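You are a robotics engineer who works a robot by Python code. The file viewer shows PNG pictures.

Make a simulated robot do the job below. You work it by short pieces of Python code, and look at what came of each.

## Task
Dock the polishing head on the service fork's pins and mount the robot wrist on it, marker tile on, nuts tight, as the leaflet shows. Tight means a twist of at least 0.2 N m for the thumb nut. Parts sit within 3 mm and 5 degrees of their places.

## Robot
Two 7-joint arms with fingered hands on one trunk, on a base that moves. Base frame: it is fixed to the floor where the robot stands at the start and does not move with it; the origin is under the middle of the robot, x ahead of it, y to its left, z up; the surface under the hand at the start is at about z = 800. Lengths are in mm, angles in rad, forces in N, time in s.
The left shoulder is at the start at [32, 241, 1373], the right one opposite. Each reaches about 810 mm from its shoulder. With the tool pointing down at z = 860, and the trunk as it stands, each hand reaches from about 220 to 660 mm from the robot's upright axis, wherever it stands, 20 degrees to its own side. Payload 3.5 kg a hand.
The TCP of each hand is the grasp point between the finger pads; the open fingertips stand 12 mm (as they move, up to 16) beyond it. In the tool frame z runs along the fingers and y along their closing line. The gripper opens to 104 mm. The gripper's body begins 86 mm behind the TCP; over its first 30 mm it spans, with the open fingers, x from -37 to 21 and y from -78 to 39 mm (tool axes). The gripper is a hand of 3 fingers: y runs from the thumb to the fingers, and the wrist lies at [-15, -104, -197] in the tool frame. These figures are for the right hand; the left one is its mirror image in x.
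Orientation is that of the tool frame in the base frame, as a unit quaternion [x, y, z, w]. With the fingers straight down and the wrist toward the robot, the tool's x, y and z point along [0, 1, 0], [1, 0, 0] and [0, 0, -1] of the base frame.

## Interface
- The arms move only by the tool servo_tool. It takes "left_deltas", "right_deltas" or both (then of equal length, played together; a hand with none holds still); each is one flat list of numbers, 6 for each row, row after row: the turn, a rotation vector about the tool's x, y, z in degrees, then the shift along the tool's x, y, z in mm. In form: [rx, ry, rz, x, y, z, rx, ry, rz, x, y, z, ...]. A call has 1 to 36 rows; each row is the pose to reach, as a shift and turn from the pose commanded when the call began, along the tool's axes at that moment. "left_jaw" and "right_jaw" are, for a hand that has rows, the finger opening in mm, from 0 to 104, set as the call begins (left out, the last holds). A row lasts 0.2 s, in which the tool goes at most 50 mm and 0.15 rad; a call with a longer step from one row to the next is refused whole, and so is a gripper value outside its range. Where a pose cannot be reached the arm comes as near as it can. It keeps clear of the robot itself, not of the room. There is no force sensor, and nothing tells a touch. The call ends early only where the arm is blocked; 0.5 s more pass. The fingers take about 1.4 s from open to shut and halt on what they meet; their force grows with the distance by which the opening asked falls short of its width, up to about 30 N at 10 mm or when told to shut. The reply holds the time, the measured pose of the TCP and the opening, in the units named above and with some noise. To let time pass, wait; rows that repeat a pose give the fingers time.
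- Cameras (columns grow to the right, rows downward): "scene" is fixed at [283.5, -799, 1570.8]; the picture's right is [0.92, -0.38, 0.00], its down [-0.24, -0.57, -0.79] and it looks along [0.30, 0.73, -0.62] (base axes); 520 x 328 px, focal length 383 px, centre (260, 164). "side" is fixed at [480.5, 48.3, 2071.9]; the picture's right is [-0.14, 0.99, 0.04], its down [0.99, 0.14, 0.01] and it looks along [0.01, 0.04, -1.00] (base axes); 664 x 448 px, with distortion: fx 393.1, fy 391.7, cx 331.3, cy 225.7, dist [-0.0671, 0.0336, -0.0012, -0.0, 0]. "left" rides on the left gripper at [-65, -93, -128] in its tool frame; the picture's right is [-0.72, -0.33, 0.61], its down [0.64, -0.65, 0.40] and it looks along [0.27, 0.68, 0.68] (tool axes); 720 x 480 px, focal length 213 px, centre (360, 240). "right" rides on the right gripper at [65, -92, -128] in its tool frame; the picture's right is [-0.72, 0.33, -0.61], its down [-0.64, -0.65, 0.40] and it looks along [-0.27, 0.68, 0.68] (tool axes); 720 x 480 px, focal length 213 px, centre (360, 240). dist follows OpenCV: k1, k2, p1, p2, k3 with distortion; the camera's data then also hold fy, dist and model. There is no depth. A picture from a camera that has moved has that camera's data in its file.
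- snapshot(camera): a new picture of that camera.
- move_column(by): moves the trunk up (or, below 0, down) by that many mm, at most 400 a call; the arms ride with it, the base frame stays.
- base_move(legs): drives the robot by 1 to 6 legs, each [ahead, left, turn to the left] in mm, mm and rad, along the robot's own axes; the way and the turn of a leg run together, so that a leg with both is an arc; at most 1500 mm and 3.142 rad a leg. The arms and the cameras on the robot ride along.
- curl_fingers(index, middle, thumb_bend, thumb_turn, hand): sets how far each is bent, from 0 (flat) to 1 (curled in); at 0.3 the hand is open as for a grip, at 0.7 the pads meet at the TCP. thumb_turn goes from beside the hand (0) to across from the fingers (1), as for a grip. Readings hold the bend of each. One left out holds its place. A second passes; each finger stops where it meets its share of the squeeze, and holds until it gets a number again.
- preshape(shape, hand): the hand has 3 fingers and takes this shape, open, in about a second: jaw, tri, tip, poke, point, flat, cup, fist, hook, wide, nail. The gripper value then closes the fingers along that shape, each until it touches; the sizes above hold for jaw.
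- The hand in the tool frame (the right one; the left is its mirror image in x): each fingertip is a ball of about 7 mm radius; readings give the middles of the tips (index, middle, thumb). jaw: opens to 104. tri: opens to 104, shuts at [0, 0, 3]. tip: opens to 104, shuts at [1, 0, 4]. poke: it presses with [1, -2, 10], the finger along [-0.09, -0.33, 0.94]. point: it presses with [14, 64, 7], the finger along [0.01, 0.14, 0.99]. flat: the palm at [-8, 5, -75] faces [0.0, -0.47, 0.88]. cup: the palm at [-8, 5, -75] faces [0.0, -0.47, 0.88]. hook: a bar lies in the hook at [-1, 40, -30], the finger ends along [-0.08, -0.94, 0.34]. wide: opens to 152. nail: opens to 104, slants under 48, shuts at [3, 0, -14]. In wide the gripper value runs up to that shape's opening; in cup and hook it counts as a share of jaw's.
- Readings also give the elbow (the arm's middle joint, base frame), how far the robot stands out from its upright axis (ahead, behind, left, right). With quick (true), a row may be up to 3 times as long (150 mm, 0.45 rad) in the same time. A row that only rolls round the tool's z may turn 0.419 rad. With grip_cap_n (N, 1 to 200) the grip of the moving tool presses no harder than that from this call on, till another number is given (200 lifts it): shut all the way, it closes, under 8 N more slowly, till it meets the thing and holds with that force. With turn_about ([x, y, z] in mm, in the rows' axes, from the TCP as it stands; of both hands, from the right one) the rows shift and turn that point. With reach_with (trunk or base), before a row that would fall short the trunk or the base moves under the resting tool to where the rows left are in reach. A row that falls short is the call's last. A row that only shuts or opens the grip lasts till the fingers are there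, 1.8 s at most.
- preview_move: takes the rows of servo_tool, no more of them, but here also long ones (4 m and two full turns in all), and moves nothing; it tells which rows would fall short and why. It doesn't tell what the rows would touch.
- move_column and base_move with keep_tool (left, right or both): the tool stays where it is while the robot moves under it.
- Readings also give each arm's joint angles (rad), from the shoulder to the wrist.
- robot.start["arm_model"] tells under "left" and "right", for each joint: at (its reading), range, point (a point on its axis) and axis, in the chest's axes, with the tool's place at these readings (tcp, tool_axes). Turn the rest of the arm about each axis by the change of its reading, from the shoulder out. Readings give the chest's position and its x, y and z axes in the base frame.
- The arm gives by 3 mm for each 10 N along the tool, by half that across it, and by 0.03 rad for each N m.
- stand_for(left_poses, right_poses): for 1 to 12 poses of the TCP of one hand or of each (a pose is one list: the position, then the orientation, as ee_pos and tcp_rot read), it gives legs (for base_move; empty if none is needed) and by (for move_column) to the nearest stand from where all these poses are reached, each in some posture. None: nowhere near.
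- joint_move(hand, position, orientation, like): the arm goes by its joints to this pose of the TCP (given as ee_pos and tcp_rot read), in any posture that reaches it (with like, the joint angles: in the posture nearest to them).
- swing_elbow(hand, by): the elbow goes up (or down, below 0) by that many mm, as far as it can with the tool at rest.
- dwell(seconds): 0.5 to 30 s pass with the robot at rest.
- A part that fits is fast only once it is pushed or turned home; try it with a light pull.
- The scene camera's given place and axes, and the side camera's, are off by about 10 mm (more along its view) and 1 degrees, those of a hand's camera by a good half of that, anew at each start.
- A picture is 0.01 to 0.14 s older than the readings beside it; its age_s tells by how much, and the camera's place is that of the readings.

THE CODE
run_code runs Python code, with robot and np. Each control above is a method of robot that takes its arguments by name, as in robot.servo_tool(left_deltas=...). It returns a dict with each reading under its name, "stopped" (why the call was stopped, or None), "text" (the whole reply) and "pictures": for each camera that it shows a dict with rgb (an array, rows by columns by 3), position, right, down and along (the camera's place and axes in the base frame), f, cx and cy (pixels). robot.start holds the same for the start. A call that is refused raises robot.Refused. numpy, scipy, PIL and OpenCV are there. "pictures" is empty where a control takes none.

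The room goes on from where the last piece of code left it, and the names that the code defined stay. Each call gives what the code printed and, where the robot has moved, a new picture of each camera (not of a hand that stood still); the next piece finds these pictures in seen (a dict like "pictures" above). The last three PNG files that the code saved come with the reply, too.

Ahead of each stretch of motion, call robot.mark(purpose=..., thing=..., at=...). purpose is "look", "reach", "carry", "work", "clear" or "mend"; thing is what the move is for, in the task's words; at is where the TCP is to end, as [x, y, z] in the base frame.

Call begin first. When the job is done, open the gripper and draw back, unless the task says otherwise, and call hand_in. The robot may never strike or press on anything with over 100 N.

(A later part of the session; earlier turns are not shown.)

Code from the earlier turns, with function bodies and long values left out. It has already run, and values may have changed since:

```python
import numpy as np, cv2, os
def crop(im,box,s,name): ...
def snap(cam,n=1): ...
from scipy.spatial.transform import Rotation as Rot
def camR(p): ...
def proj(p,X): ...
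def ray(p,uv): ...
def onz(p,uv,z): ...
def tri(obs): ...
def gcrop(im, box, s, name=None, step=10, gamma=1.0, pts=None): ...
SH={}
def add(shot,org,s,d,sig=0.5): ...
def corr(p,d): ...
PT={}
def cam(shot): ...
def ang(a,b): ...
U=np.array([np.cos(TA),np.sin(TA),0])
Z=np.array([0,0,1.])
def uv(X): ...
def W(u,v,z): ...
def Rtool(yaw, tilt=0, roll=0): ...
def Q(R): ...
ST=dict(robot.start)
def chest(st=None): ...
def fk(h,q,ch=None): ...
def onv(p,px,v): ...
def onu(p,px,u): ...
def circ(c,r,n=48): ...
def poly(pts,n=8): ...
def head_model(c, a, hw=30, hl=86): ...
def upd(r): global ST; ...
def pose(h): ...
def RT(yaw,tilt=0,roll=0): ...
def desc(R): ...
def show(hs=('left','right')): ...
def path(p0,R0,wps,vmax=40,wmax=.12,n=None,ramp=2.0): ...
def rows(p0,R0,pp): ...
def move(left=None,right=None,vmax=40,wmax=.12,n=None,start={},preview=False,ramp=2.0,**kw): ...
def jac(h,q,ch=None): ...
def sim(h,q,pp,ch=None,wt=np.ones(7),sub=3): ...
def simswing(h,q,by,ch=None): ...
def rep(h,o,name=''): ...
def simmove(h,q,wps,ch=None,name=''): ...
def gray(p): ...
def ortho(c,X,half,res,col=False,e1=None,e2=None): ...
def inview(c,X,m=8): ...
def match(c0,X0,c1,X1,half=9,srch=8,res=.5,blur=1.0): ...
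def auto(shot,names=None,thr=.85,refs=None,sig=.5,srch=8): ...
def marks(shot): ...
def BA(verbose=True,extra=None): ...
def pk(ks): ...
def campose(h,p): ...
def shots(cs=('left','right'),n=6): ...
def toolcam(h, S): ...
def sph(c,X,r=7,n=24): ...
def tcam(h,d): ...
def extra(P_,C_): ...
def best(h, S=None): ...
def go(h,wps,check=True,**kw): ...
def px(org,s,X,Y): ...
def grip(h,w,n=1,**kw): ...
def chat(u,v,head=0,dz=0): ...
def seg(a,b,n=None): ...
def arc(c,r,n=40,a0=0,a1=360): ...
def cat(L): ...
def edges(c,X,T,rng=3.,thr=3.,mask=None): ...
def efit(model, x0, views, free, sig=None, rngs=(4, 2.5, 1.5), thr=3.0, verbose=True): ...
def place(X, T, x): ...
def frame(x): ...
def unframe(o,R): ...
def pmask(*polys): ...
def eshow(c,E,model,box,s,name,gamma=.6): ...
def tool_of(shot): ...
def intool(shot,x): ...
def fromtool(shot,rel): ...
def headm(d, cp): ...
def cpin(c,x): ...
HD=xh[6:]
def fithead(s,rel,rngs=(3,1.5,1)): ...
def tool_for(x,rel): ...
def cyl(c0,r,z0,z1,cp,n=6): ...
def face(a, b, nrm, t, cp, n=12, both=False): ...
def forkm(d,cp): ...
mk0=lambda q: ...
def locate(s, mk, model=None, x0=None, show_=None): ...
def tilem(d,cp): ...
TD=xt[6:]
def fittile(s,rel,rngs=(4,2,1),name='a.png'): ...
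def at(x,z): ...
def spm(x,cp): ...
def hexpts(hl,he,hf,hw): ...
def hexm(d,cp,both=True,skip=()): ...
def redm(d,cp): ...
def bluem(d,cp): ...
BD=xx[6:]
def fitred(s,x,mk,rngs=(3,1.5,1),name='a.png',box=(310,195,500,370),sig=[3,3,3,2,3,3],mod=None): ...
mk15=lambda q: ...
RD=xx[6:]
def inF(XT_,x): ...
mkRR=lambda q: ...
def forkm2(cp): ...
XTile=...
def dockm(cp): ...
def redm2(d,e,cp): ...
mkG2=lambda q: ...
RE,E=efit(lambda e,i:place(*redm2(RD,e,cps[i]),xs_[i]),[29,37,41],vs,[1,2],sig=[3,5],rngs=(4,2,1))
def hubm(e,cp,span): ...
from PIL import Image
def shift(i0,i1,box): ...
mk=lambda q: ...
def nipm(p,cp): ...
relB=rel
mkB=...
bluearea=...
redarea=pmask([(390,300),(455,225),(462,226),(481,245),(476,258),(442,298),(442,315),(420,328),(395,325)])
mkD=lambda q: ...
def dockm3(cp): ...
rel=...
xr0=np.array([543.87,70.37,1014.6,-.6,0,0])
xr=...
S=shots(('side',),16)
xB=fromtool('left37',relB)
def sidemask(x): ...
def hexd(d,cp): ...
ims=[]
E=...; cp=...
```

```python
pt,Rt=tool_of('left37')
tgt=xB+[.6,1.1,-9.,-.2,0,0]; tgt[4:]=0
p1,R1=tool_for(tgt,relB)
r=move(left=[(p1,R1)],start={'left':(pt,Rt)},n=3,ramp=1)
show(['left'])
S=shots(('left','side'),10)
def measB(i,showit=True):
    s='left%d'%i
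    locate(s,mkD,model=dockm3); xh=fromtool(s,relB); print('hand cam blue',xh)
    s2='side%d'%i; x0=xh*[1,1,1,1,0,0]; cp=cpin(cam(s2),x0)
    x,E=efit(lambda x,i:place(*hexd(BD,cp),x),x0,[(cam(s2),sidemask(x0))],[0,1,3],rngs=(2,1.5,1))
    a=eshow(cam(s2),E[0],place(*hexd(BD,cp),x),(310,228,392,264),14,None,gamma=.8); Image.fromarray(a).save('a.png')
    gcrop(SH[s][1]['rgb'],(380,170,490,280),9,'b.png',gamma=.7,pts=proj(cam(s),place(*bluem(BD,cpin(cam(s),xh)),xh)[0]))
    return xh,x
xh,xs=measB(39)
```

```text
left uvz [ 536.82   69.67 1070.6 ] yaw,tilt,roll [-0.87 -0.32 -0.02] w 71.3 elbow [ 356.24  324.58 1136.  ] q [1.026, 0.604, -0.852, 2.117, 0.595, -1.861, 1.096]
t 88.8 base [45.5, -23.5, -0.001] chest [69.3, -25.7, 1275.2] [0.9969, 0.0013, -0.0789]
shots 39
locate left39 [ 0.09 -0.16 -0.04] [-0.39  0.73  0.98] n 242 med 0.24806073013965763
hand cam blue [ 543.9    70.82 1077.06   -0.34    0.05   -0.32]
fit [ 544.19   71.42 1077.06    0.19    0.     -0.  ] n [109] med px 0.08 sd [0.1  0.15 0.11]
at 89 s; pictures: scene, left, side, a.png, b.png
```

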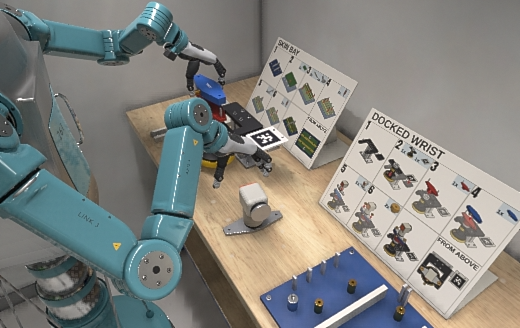

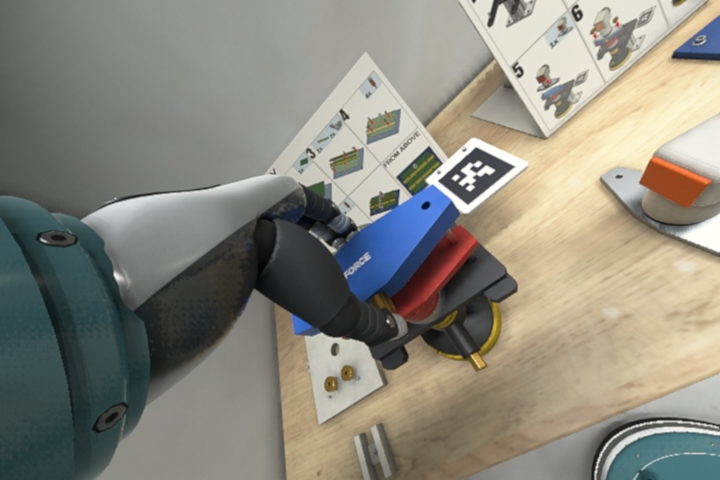

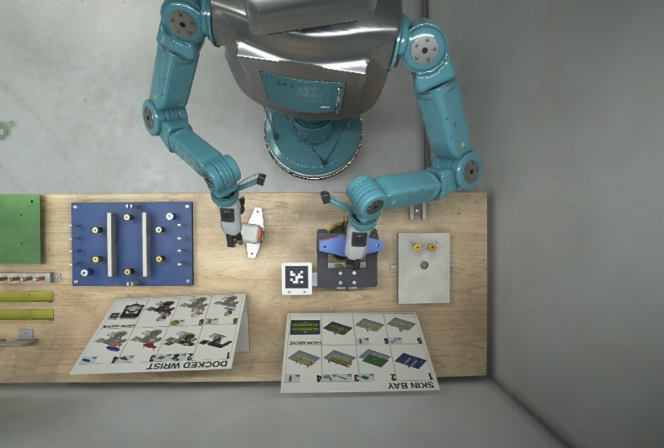

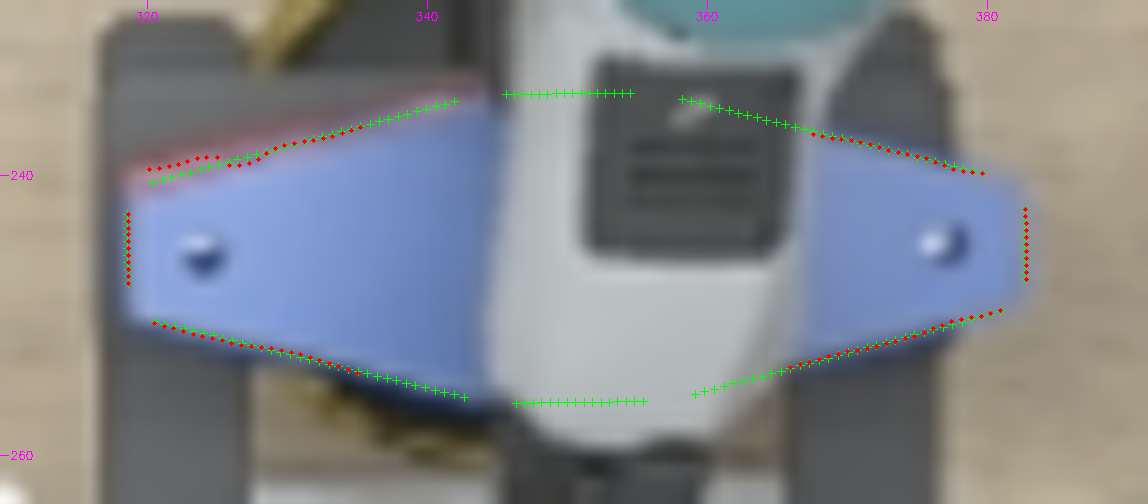

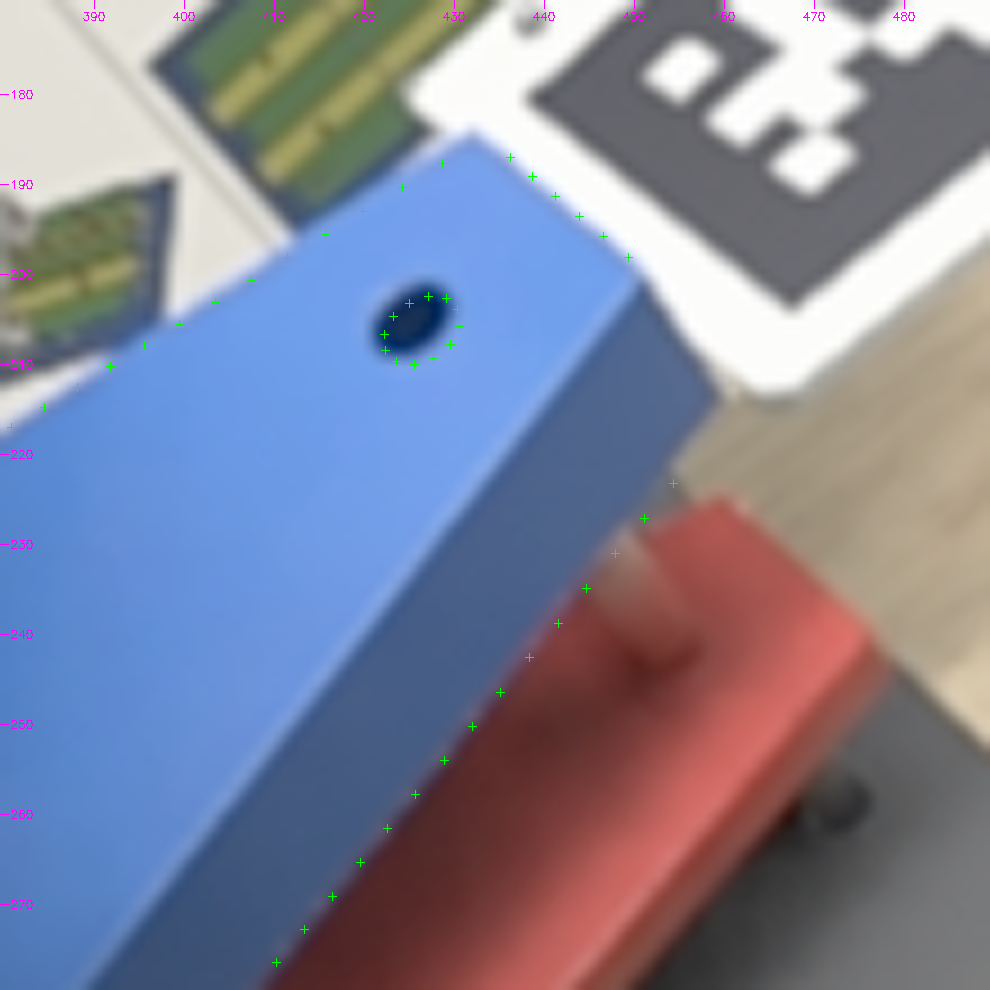

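```python
I=lambda s:SH[s][1]['rgb']
for s in ('left37','left39'):
    print(s,[ (nm,shift(I('left36'),I(s),bx)) for nm,bx in dict(hole=(418,199,434,214),text=(350,250,372,270),corner=(287,316,312,337),nip=(368,292,390,308),thumb=(378,312,400,335)).items()])
def bluem2(cp):
    d=BD; hl,he,hf,hw,t=d[:5]; P_=hexpts(hl,he,hf,hw); L=[bluem(d,cp)]
    for i in range(8):
        a,b=P_[i],P_[(i+1)%8]; e=(b-a)/np.linalg.norm(b-a); n=np.array([e[1],-e[0]]); n*=np.sign(n@(a+b))
        if (cp[:2]-a)@n>0 and (a+b)[1]<-40: L.append(seg(np.array([*(a+3*e),0]),np.array([*(b-3*e),0]),18))
    return cat(L)
for s in ('left36','left37','left39'):
    x,rel=fitred(s,fromtool(s,relB),mkB,name='b.png',box=(280,170,490,355),mod=bluem2,sig=[3,3,1.5,2,2,2]); print(Rot.from_matrix(rel[1]).as_euler('xyz',degrees=True))
print(ST['left_fingertips'])
```

```text
left37 [('hole', (array([-0.07, -0.02]), 0.999)), ('text', (array([0.19, 0.18]), 0.995)), ('corner', (array([ 1.74, -0.33]), 0.858)), ('nip', (array([0.15, 0.06]), 0.869)), ('thumb', (array([-0.4 ,  0.18]), 0.944))]
left39 [('hole', (array([-1.02, -0.83]), 0.997)), ('text', (array([0.17, 0.29]), 0.994)), ('corner', (array([2.5 , 1.09]), 0.852)), ('nip', (array([ 0.72, -0.15]), 0.847)), ('thumb', (array([ 0.43, -0.17]), 0.94))]
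fit [711.43 329.13 879.4    0.56   0.1   -0.64] n [81] med px 0.07 sd [0.16 0.09 0.18 0.17 0.17 0.18]
[ 0.56  7.52 -6.34]
[180.     0.5   89.36]
fit [ 541.96   69.52 1086.5    -0.53   -1.01    0.12] n [80] med px 0.13 sd [0.17 0.1  0.22 0.21 0.2  0.19]
[ 0.8   6.44 -7.05]
[178.94   0.    89.73]
fit [ 542.45   71.13 1077.65    0.43   -1.11   -0.49] n [78] med px 0.11 sd [0.18 0.11 0.22 0.22 0.21 0.2 ]
[ 0.89  6.23 -7.03]
[178.73  -0.01  88.76]
[[-5.3, 39.2, 4.1], [10.8, 40.4, 3.6], [-1.4, -43.5, 3.7]]
at 89 s; pictures: b.png
```

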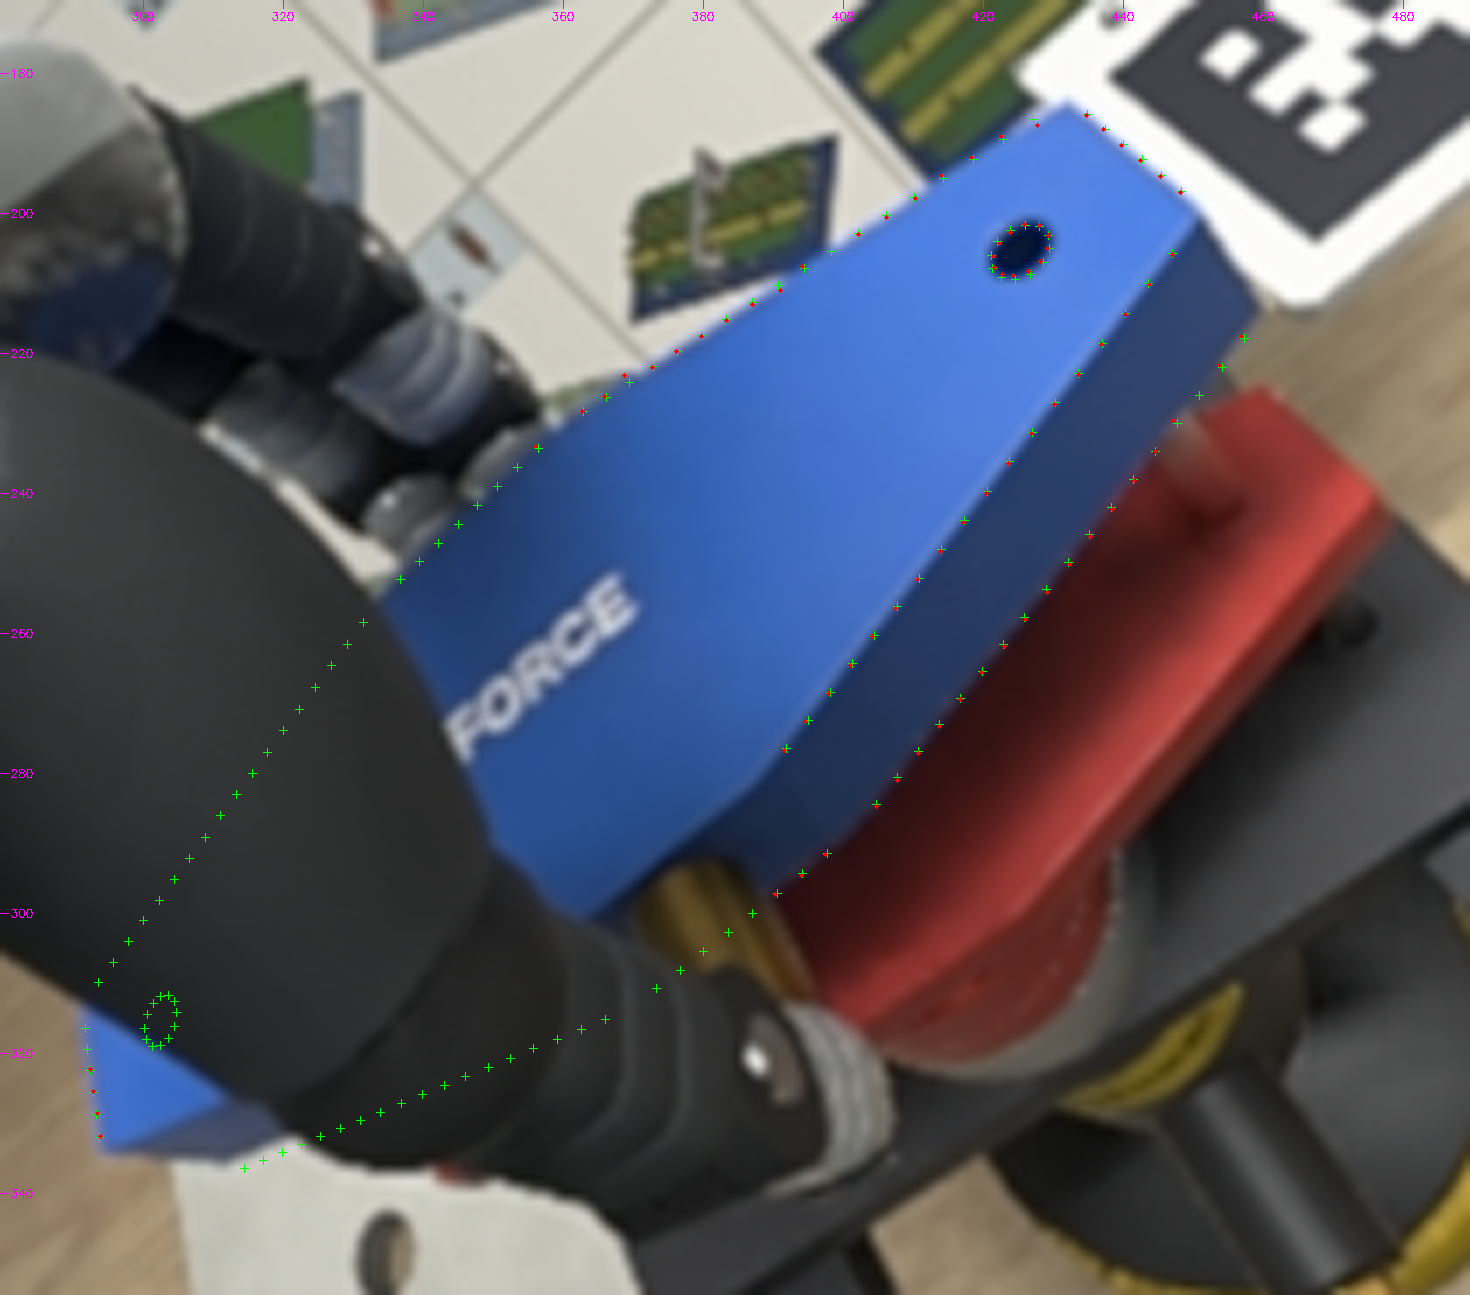

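```python
def sidefit(s,d,x0,extra=None,box=(310,228,392,264),show_=True):
    cp=cpin(cam(s),x0); m0=sidemask(x0); mk=m0 if extra is None else (lambda q:m0(q)&extra(q))
    x,E=efit(lambda x,i:place(*hexd(d,cp),x),x0,[(cam(s),mk)],[0,1,3],rngs=(2,1.5,1))
    return x,eshow(cam(s),E[0],place(*hexd(d,cp),x),box,14,None,gamma=.8)
nonear=lambda q:~((q[:,0]<345)&(q[:,1]<243)&(q[:,0]>319.5))
xr29,_=sidefit('side29',RD,np.array([543.9,70.4,1014.6,-1,0,0]))
xr29b,_=sidefit('side29',RD,np.array([543.9,70.4,1014.6,-1,0,0]),nonear)
x38,_=sidefit('side38',BD,xB*[1,1,1,1,0,0],nonear)
x39,_=sidefit('side39',BD,xh*[1,1,1,1,0,0],nonear)
def pts(x,dz): return place(np.array([[0,-67.95,dz],[0,67.95,dz]]),np.zeros((2,3)),x)[0]
c=cam('side39')
print('stud tops',proj(c,pts(xr29,39.1)))
print('holes top',proj(c,pts(x39,0)),'bottom',proj(c,pts(x39,-19.5)))
rowsI=[]
for s,P_ in (('side29',pts(xr29,39.1)),('side38',pts(x38,0)),('side39',pts(x39,0))):
    rowsI.append(np.hstack([gcrop(I(s),bx,30,None,2,pts=proj(c,P_)) for bx in((318,240,330,251),(371,240,383,251))]))
Image.fromarray(np.vstack(rowsI)).save('a.png')
```

```text
fit [ 544.38   71.29 1014.6    -0.51    0.      0.  ] n [105] med px 0.08 sd [0.1  0.18 0.1 ]
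fit [ 544.2    71.16 1014.6    -0.69    0.      0.  ] n [84] med px 0.08 sd [0.12 0.19 0.12]
fit [ 543.74   70.25 1085.87   -0.57   -0.      0.  ] n [87] med px 0.10 sd [0.11 0.18 0.12]
fit [ 544.27   71.47 1077.06    0.29    0.     -0.  ] n [86] med px 0.06 sd [0.12 0.16 0.12]
stud tops [[323.85 244.84]
 [375.94 244.88]]
holes top [[324.09 245.68]
 [377.38 244.97]] bottom [[323.95 245.24]
 [376.23 244.55]]
at 89 s; pictures: a.png
```

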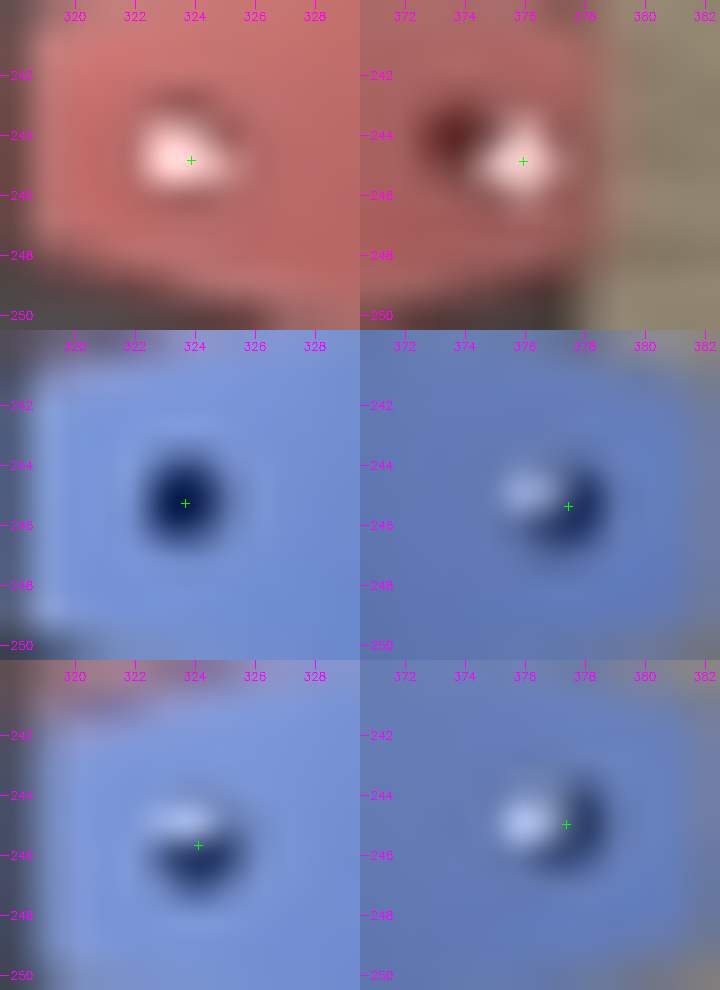

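```python
r=upd(robot.servo_tool(left_deltas=[0,0,.9,-.3,0,1.0, 0,0,.9,-.3,0,3, 0,0,.9,-.3,0,6, 0,0,.9,-.3,0,9]))
show(['left']); print(ST['left_fingertips'])
S=shots(('left','side'),10)
locate('left40',mkD,model=dockm3)
x,rel=fitred('left40',fromtool('left40',relB),mkB,name='b.png',box=(280,170,490,355),mod=bluem2,sig=[3,3,1.5,2,2,2]); print(Rot.from_matrix(rel[1]).as_euler('xyz',degrees=True))
x40,im=sidefit('side40',BD,x*[1,1,1,1,0,0],nonear); Image.fromarray(im).save('a.png'); print(uv(tool_of('left40')[0]))
```

```text
left uvz [ 537.21   68.1  1061.5 ] yaw,tilt,roll [-1.84 -0.32 -0.02] w 71.3 elbow [ 354.33  326.77 1137.7 ] q [1.018, 0.621, -0.874, 2.117, 0.595, -1.824, 1.096]
t 90.1 base [45.5, -23.5, -0.001] chest [69.2, -25.7, 1275.6] [0.9969, 0.0013, -0.0786]
[[-6.5, 40.3, 4.2], [11.4, 40.7, 4.1], [-1.4, -43.5, 3.7]]
shots 40
locate left40 [ 0.03 -0.12 -0.06] [ 0.01  0.78 -0.56] n 245 med 0.2648884220809743
fit [ 542.35   70.64 1068.9    -1.06   -1.02   -0.22] n [81] med px 0.07 sd [0.16 0.11 0.19 0.19 0.18 0.17]
[ 0.78  6.29 -6.93]
[178.89  -0.17  89.25]
fit [ 543.95   71.04 1068.9    -0.84   -0.     -0.  ] n [88] med px 0.06 sd [0.11 0.16 0.12]
[ 536.09   70.07 1061.93]
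at 90 s; pictures: scene, left, side, b.png, a.png
```

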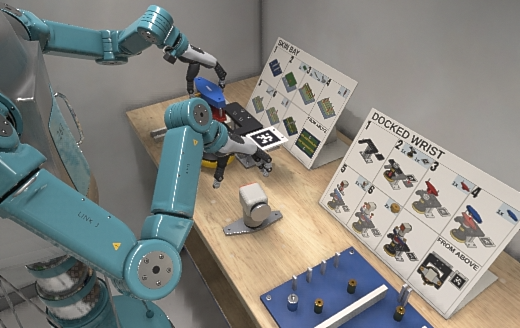

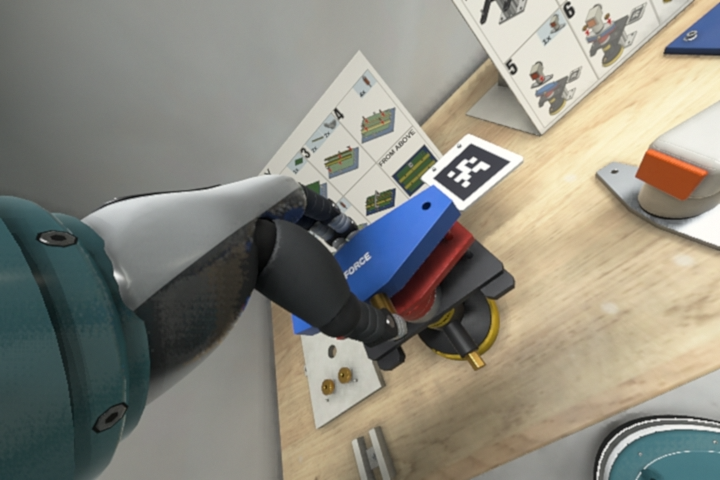

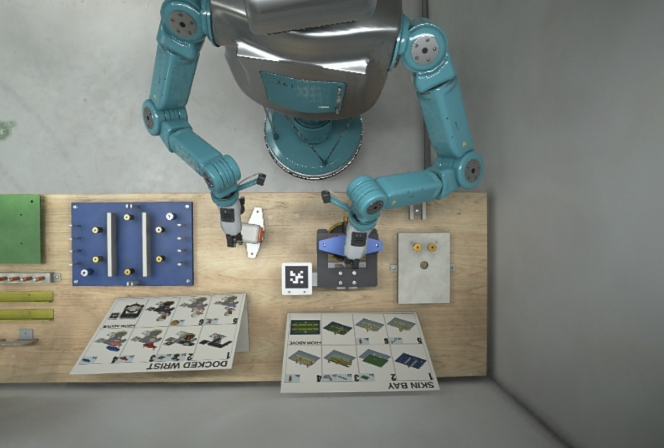

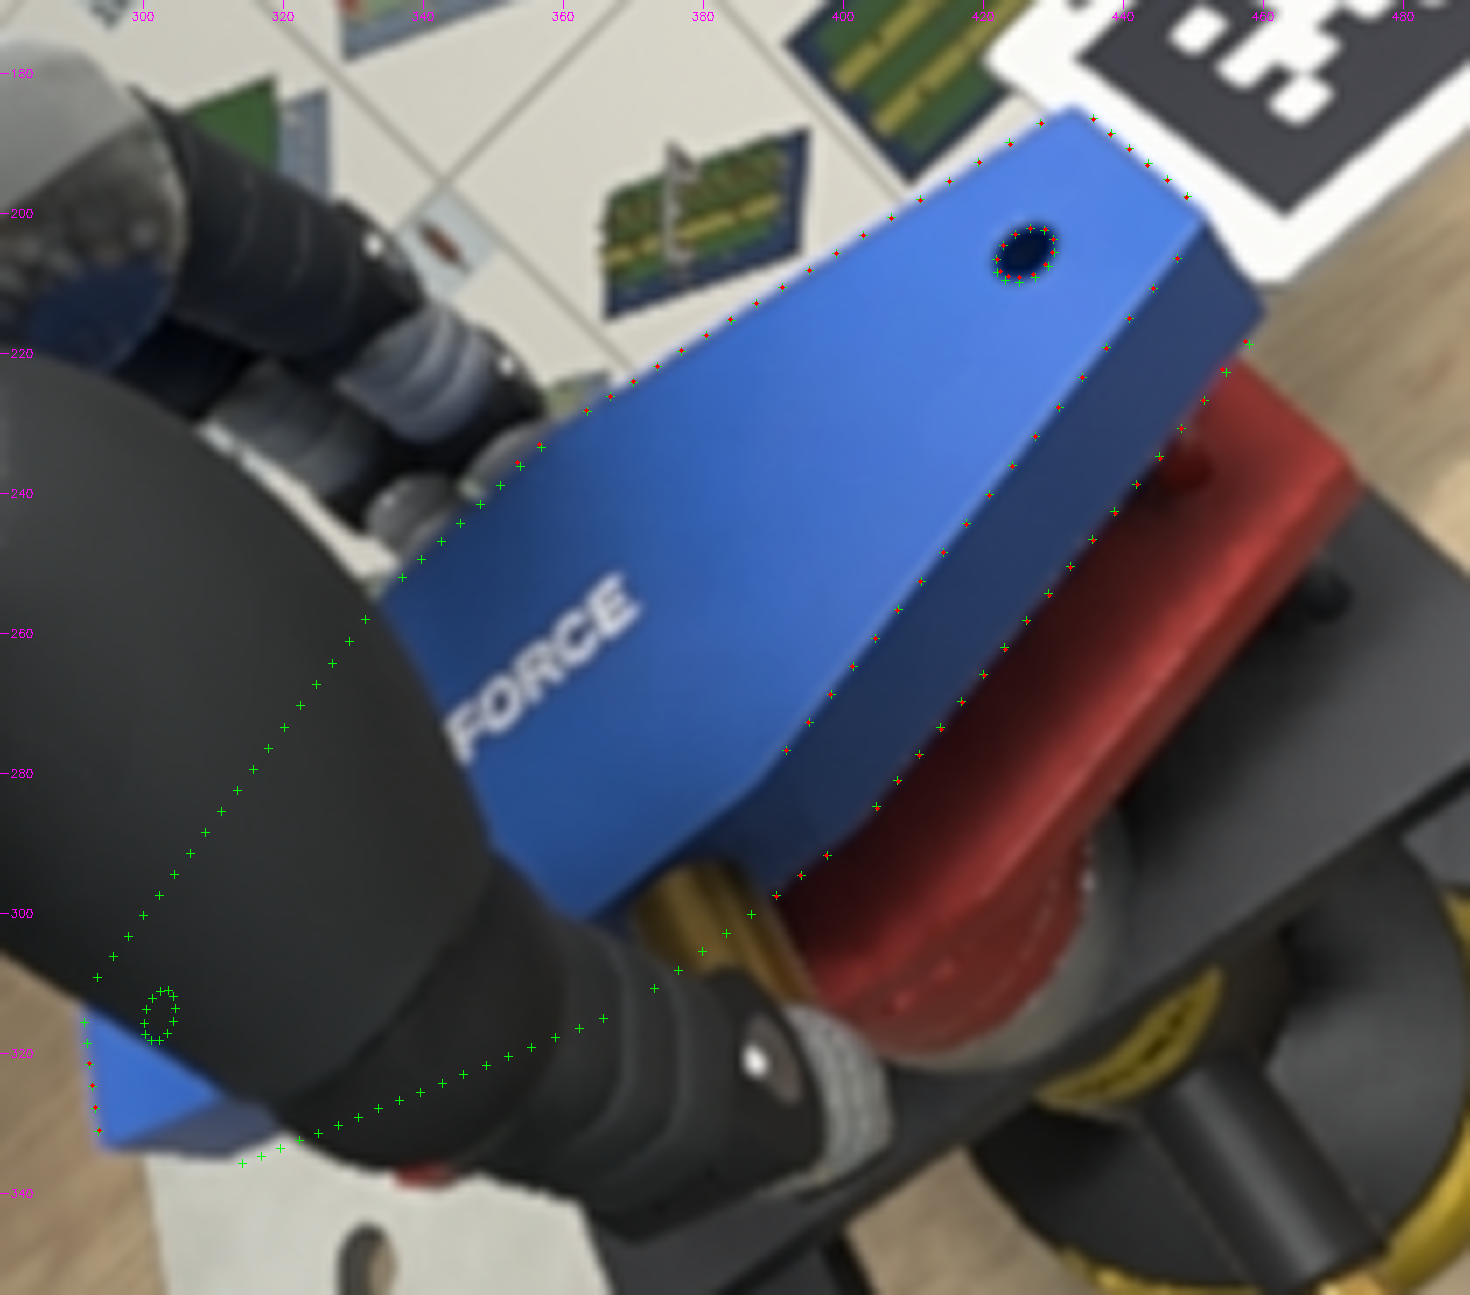

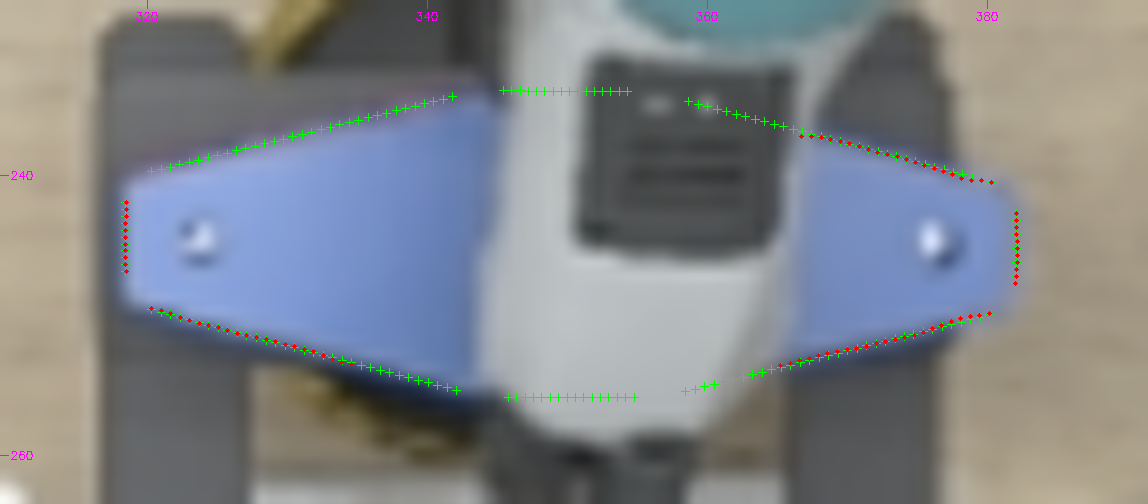

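```python
pt,Rt=tool_of('left40')
r=move(left=[(pt-Z*19+U*.2,Rt)],start={'left':(pt,Rt)},n=4,ramp=1)
p,R=best('left'); print(uv(p),desc(R),ST['left_fingertips'])
S=shots(('left',),4)
x,rel=fitred('left41',fromtool('left41',rel),mkB,name='b.png',box=(280,170,490,355),mod=bluem2,sig=[3,3,1.5,2,2,2]); print(Rot.from_matrix(rel[1]).as_euler('xyz',degrees=True))
```

```text
[ 537.36   68.93 1042.38] [-1.83 -0.26  0.06] [[-6.5, 40.3, 4.2], [10.6, 39.6, 4.0], [-1.4, -43.5, 3.7]]
shots 41
fit [ 543.22   70.25 1051.01   -1.88   -1.47   -0.4 ] n [79] med px 0.06 sd [0.16 0.11 0.19 0.17 0.17 0.18]
[ 1.06  5.54 -7.94]
[178.41   0.21  90.03]
at 91 s; pictures: scene, left, side, b.png
```

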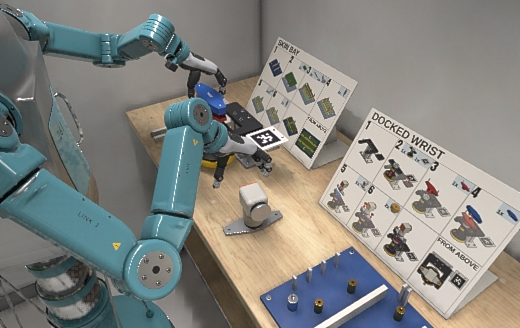

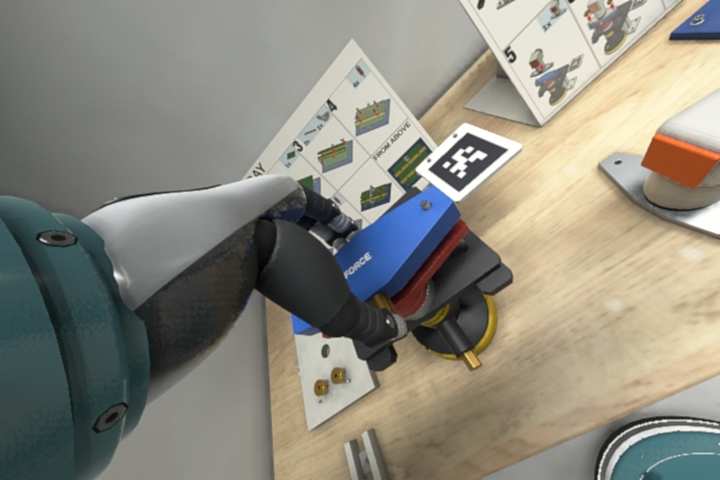

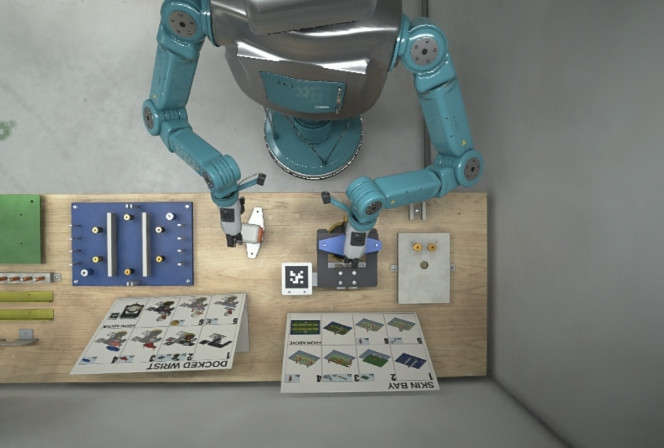

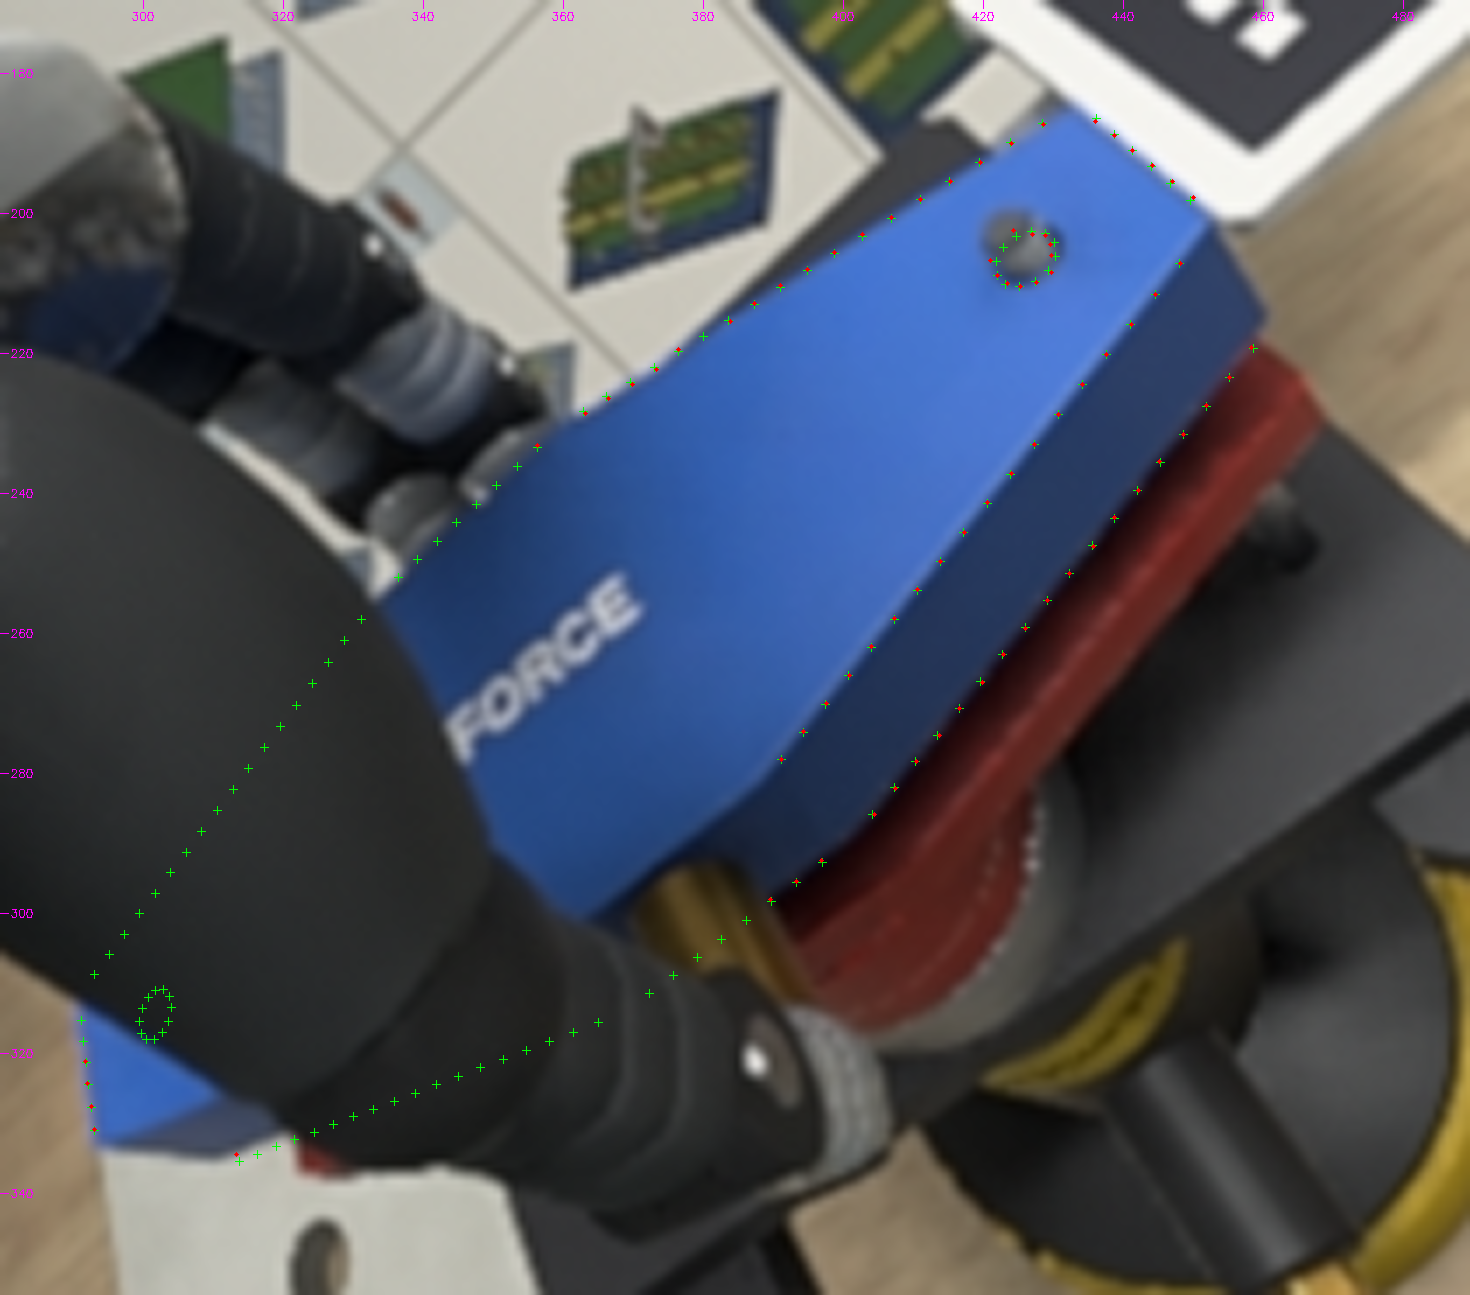

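```python
pt,Rt=best('left'); z0=uv(pt)[2]
r=move(left=[(pt-Z*18.5,Rt)],start={'left':(pt,Rt)},n=4,ramp=1.5)
p,R=best('left'); print(uv(p),desc(R),ST['left_fingertips'],'went',z0-uv(p)[2])
S=shots(('left','side'),8)
locate('left42',mkD,model=dockm3)
x,rel=fitred('left42',fromtool('left42',rel),mkB,name='b.png',box=(280,170,490,355),mod=bluem2,sig=[3,3,1.5,2,2,2]); print(Rot.from_matrix(rel[1]).as_euler('xyz',degrees=True))
x42,im=sidefit('side42',BD,x*[1,1,1,1,0,0]); Image.fromarray(im).save('a.png'); print(uv(tool_of('left42')[0]))
```

```text
[ 537.     69.26 1028.06] [-1.72 -0.3  -0.01] [[-5.2, 39.6, 4.2], [10.6, 39.6, 4.0], [-0.1, -43.5, 4.9]] went 14.324000613821681
shots 42
locate left42 [ 0.1  -0.05 -0.14] [ 0.6   0.66 -0.09] n 263 med 0.2433545641597045
fit [ 542.51   71.11 1036.75   -1.87   -1.24   -0.5 ] n [76] med px 0.06 sd [0.22 0.11 0.21 0.18 0.19 0.19]
[ 1.13  5.68 -8.33]
[178.79   0.07  90.16]
fit [ 544.49   71.66 1036.75   -0.88   -0.     -0.  ] n [110] med px 0.10 sd [0.1  0.18 0.1 ]
[ 536.87   70.14 1028.38]
at 92 s; pictures: scene, left, side, b.png, a.png
```

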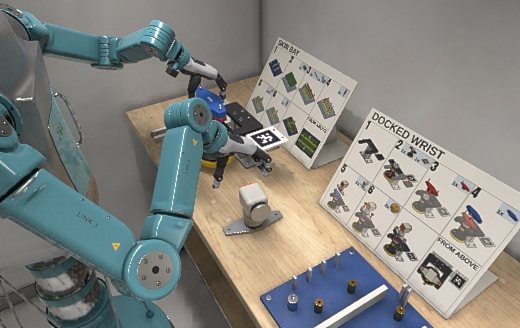

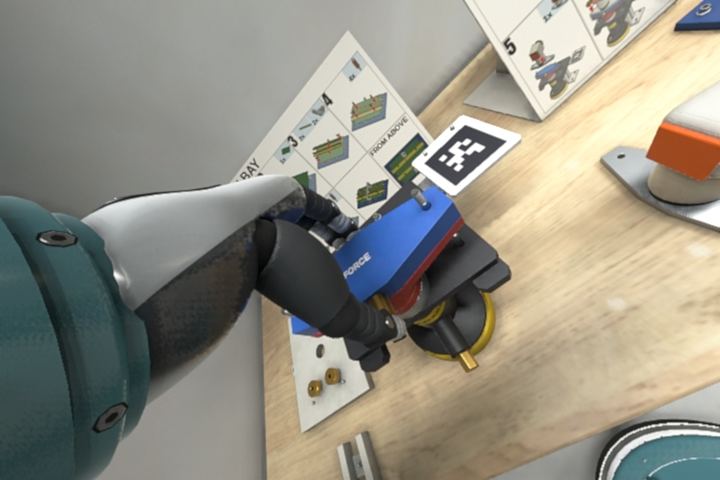

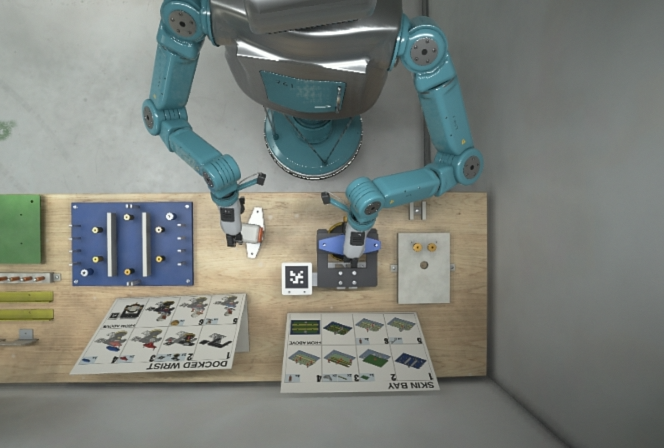

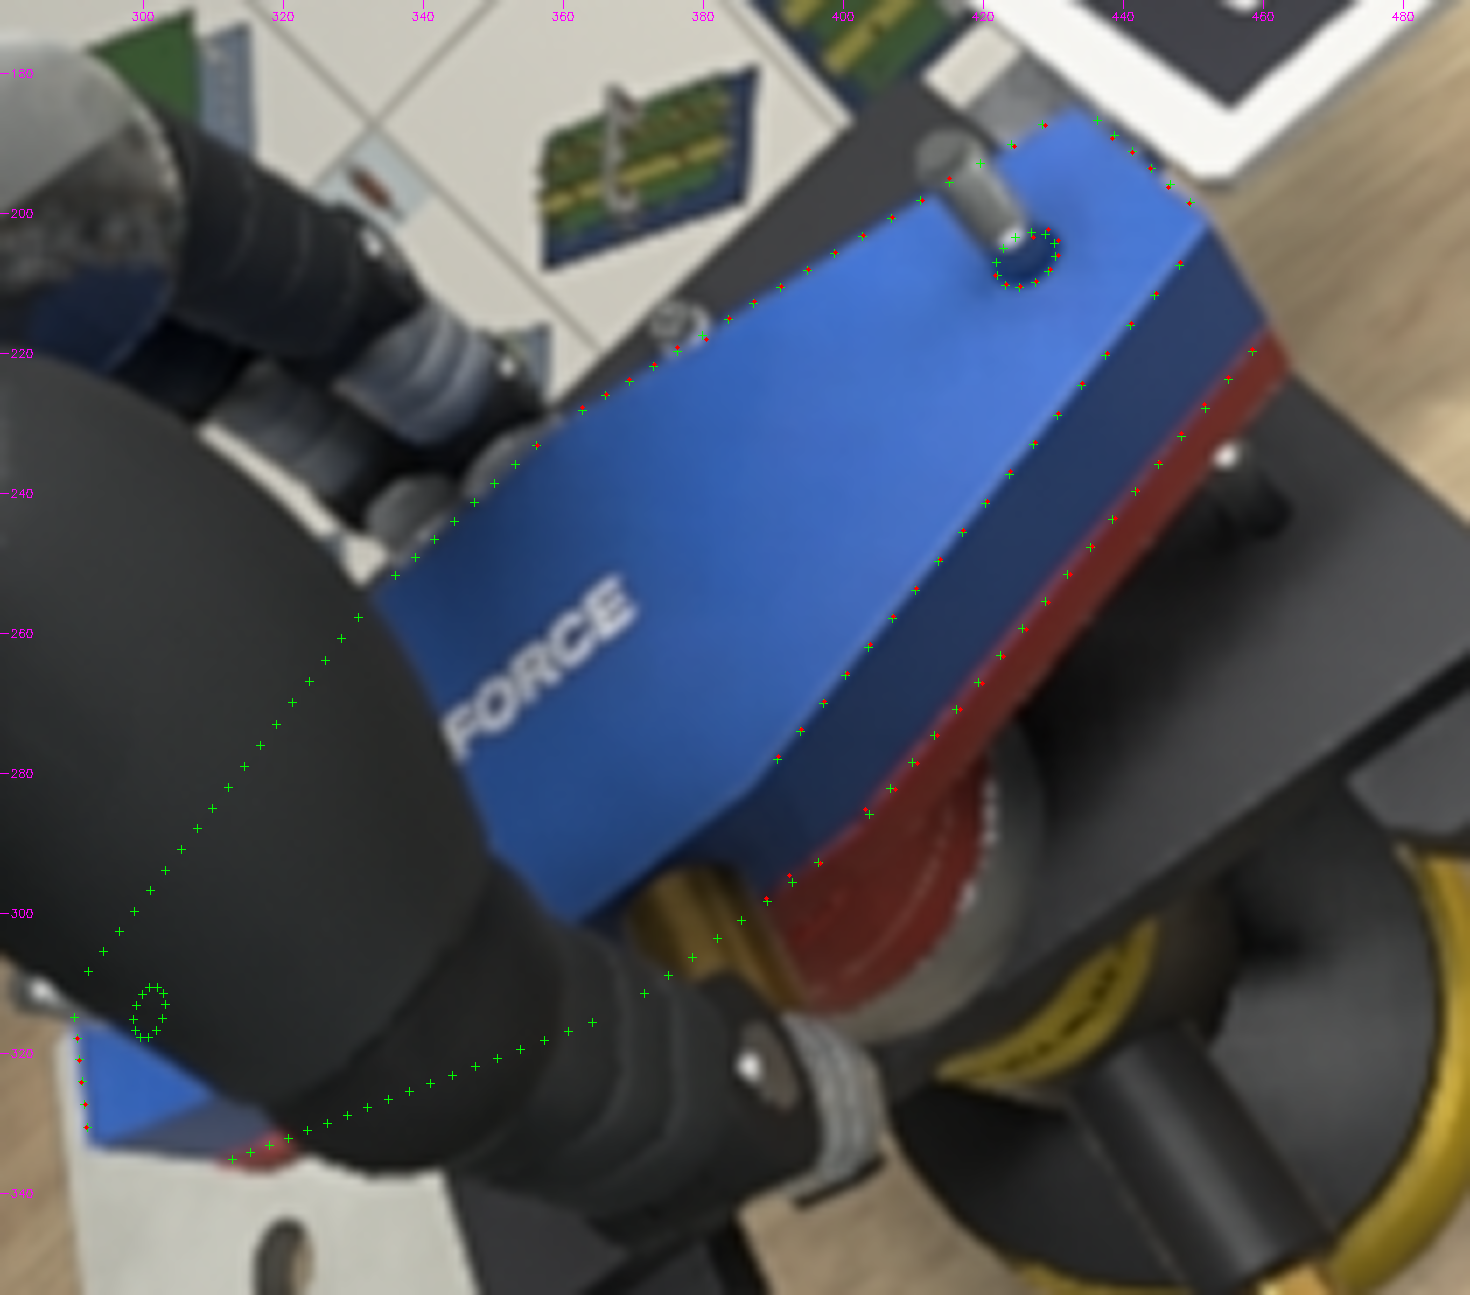

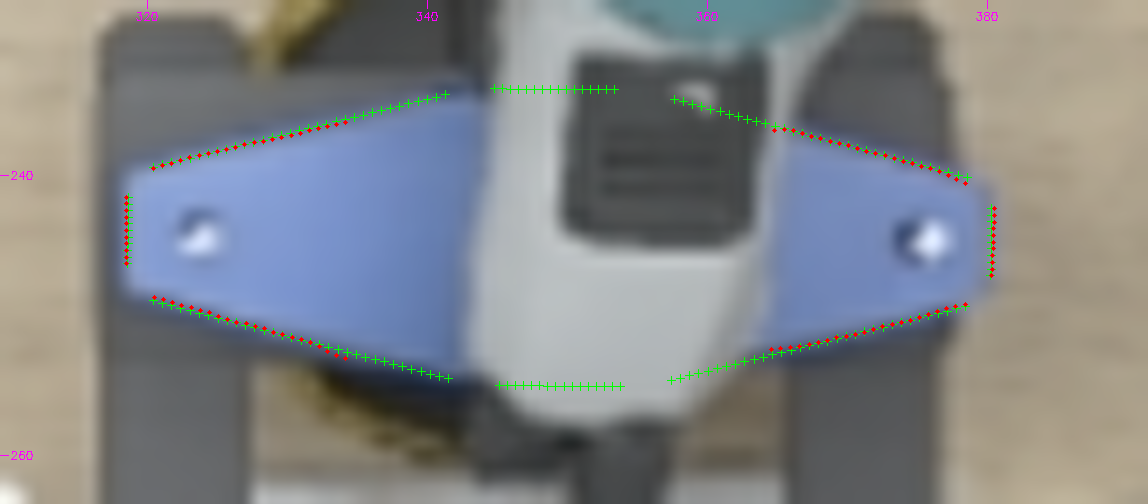

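```python
S=shots(('right','scene'),10)
a=gcrop(I('right43'),(220,225,370,360),8,'a.png',gamma=.9)
b=gcrop(I('left42'),(590,70,720,250),6,'b.png',gamma=1.2)
c1=gcrop(I('side42'),(225,195,285,270),10,None); c2=gcrop(I('scene43'),(215,170,290,245),10,None)
Image.fromarray(np.hstack([c1,c2])).save('c.png')
print({k:uv(v).round(1) for k,v in PT.items() if k[0]=='w'})
```

```text
shots 43
{'wN': array([ 448. , -205.4,  812.3]), 'wF': array([ 582.6, -224.2,  812.3])}
at 92 s; pictures: a.png, b.png, c.png
```

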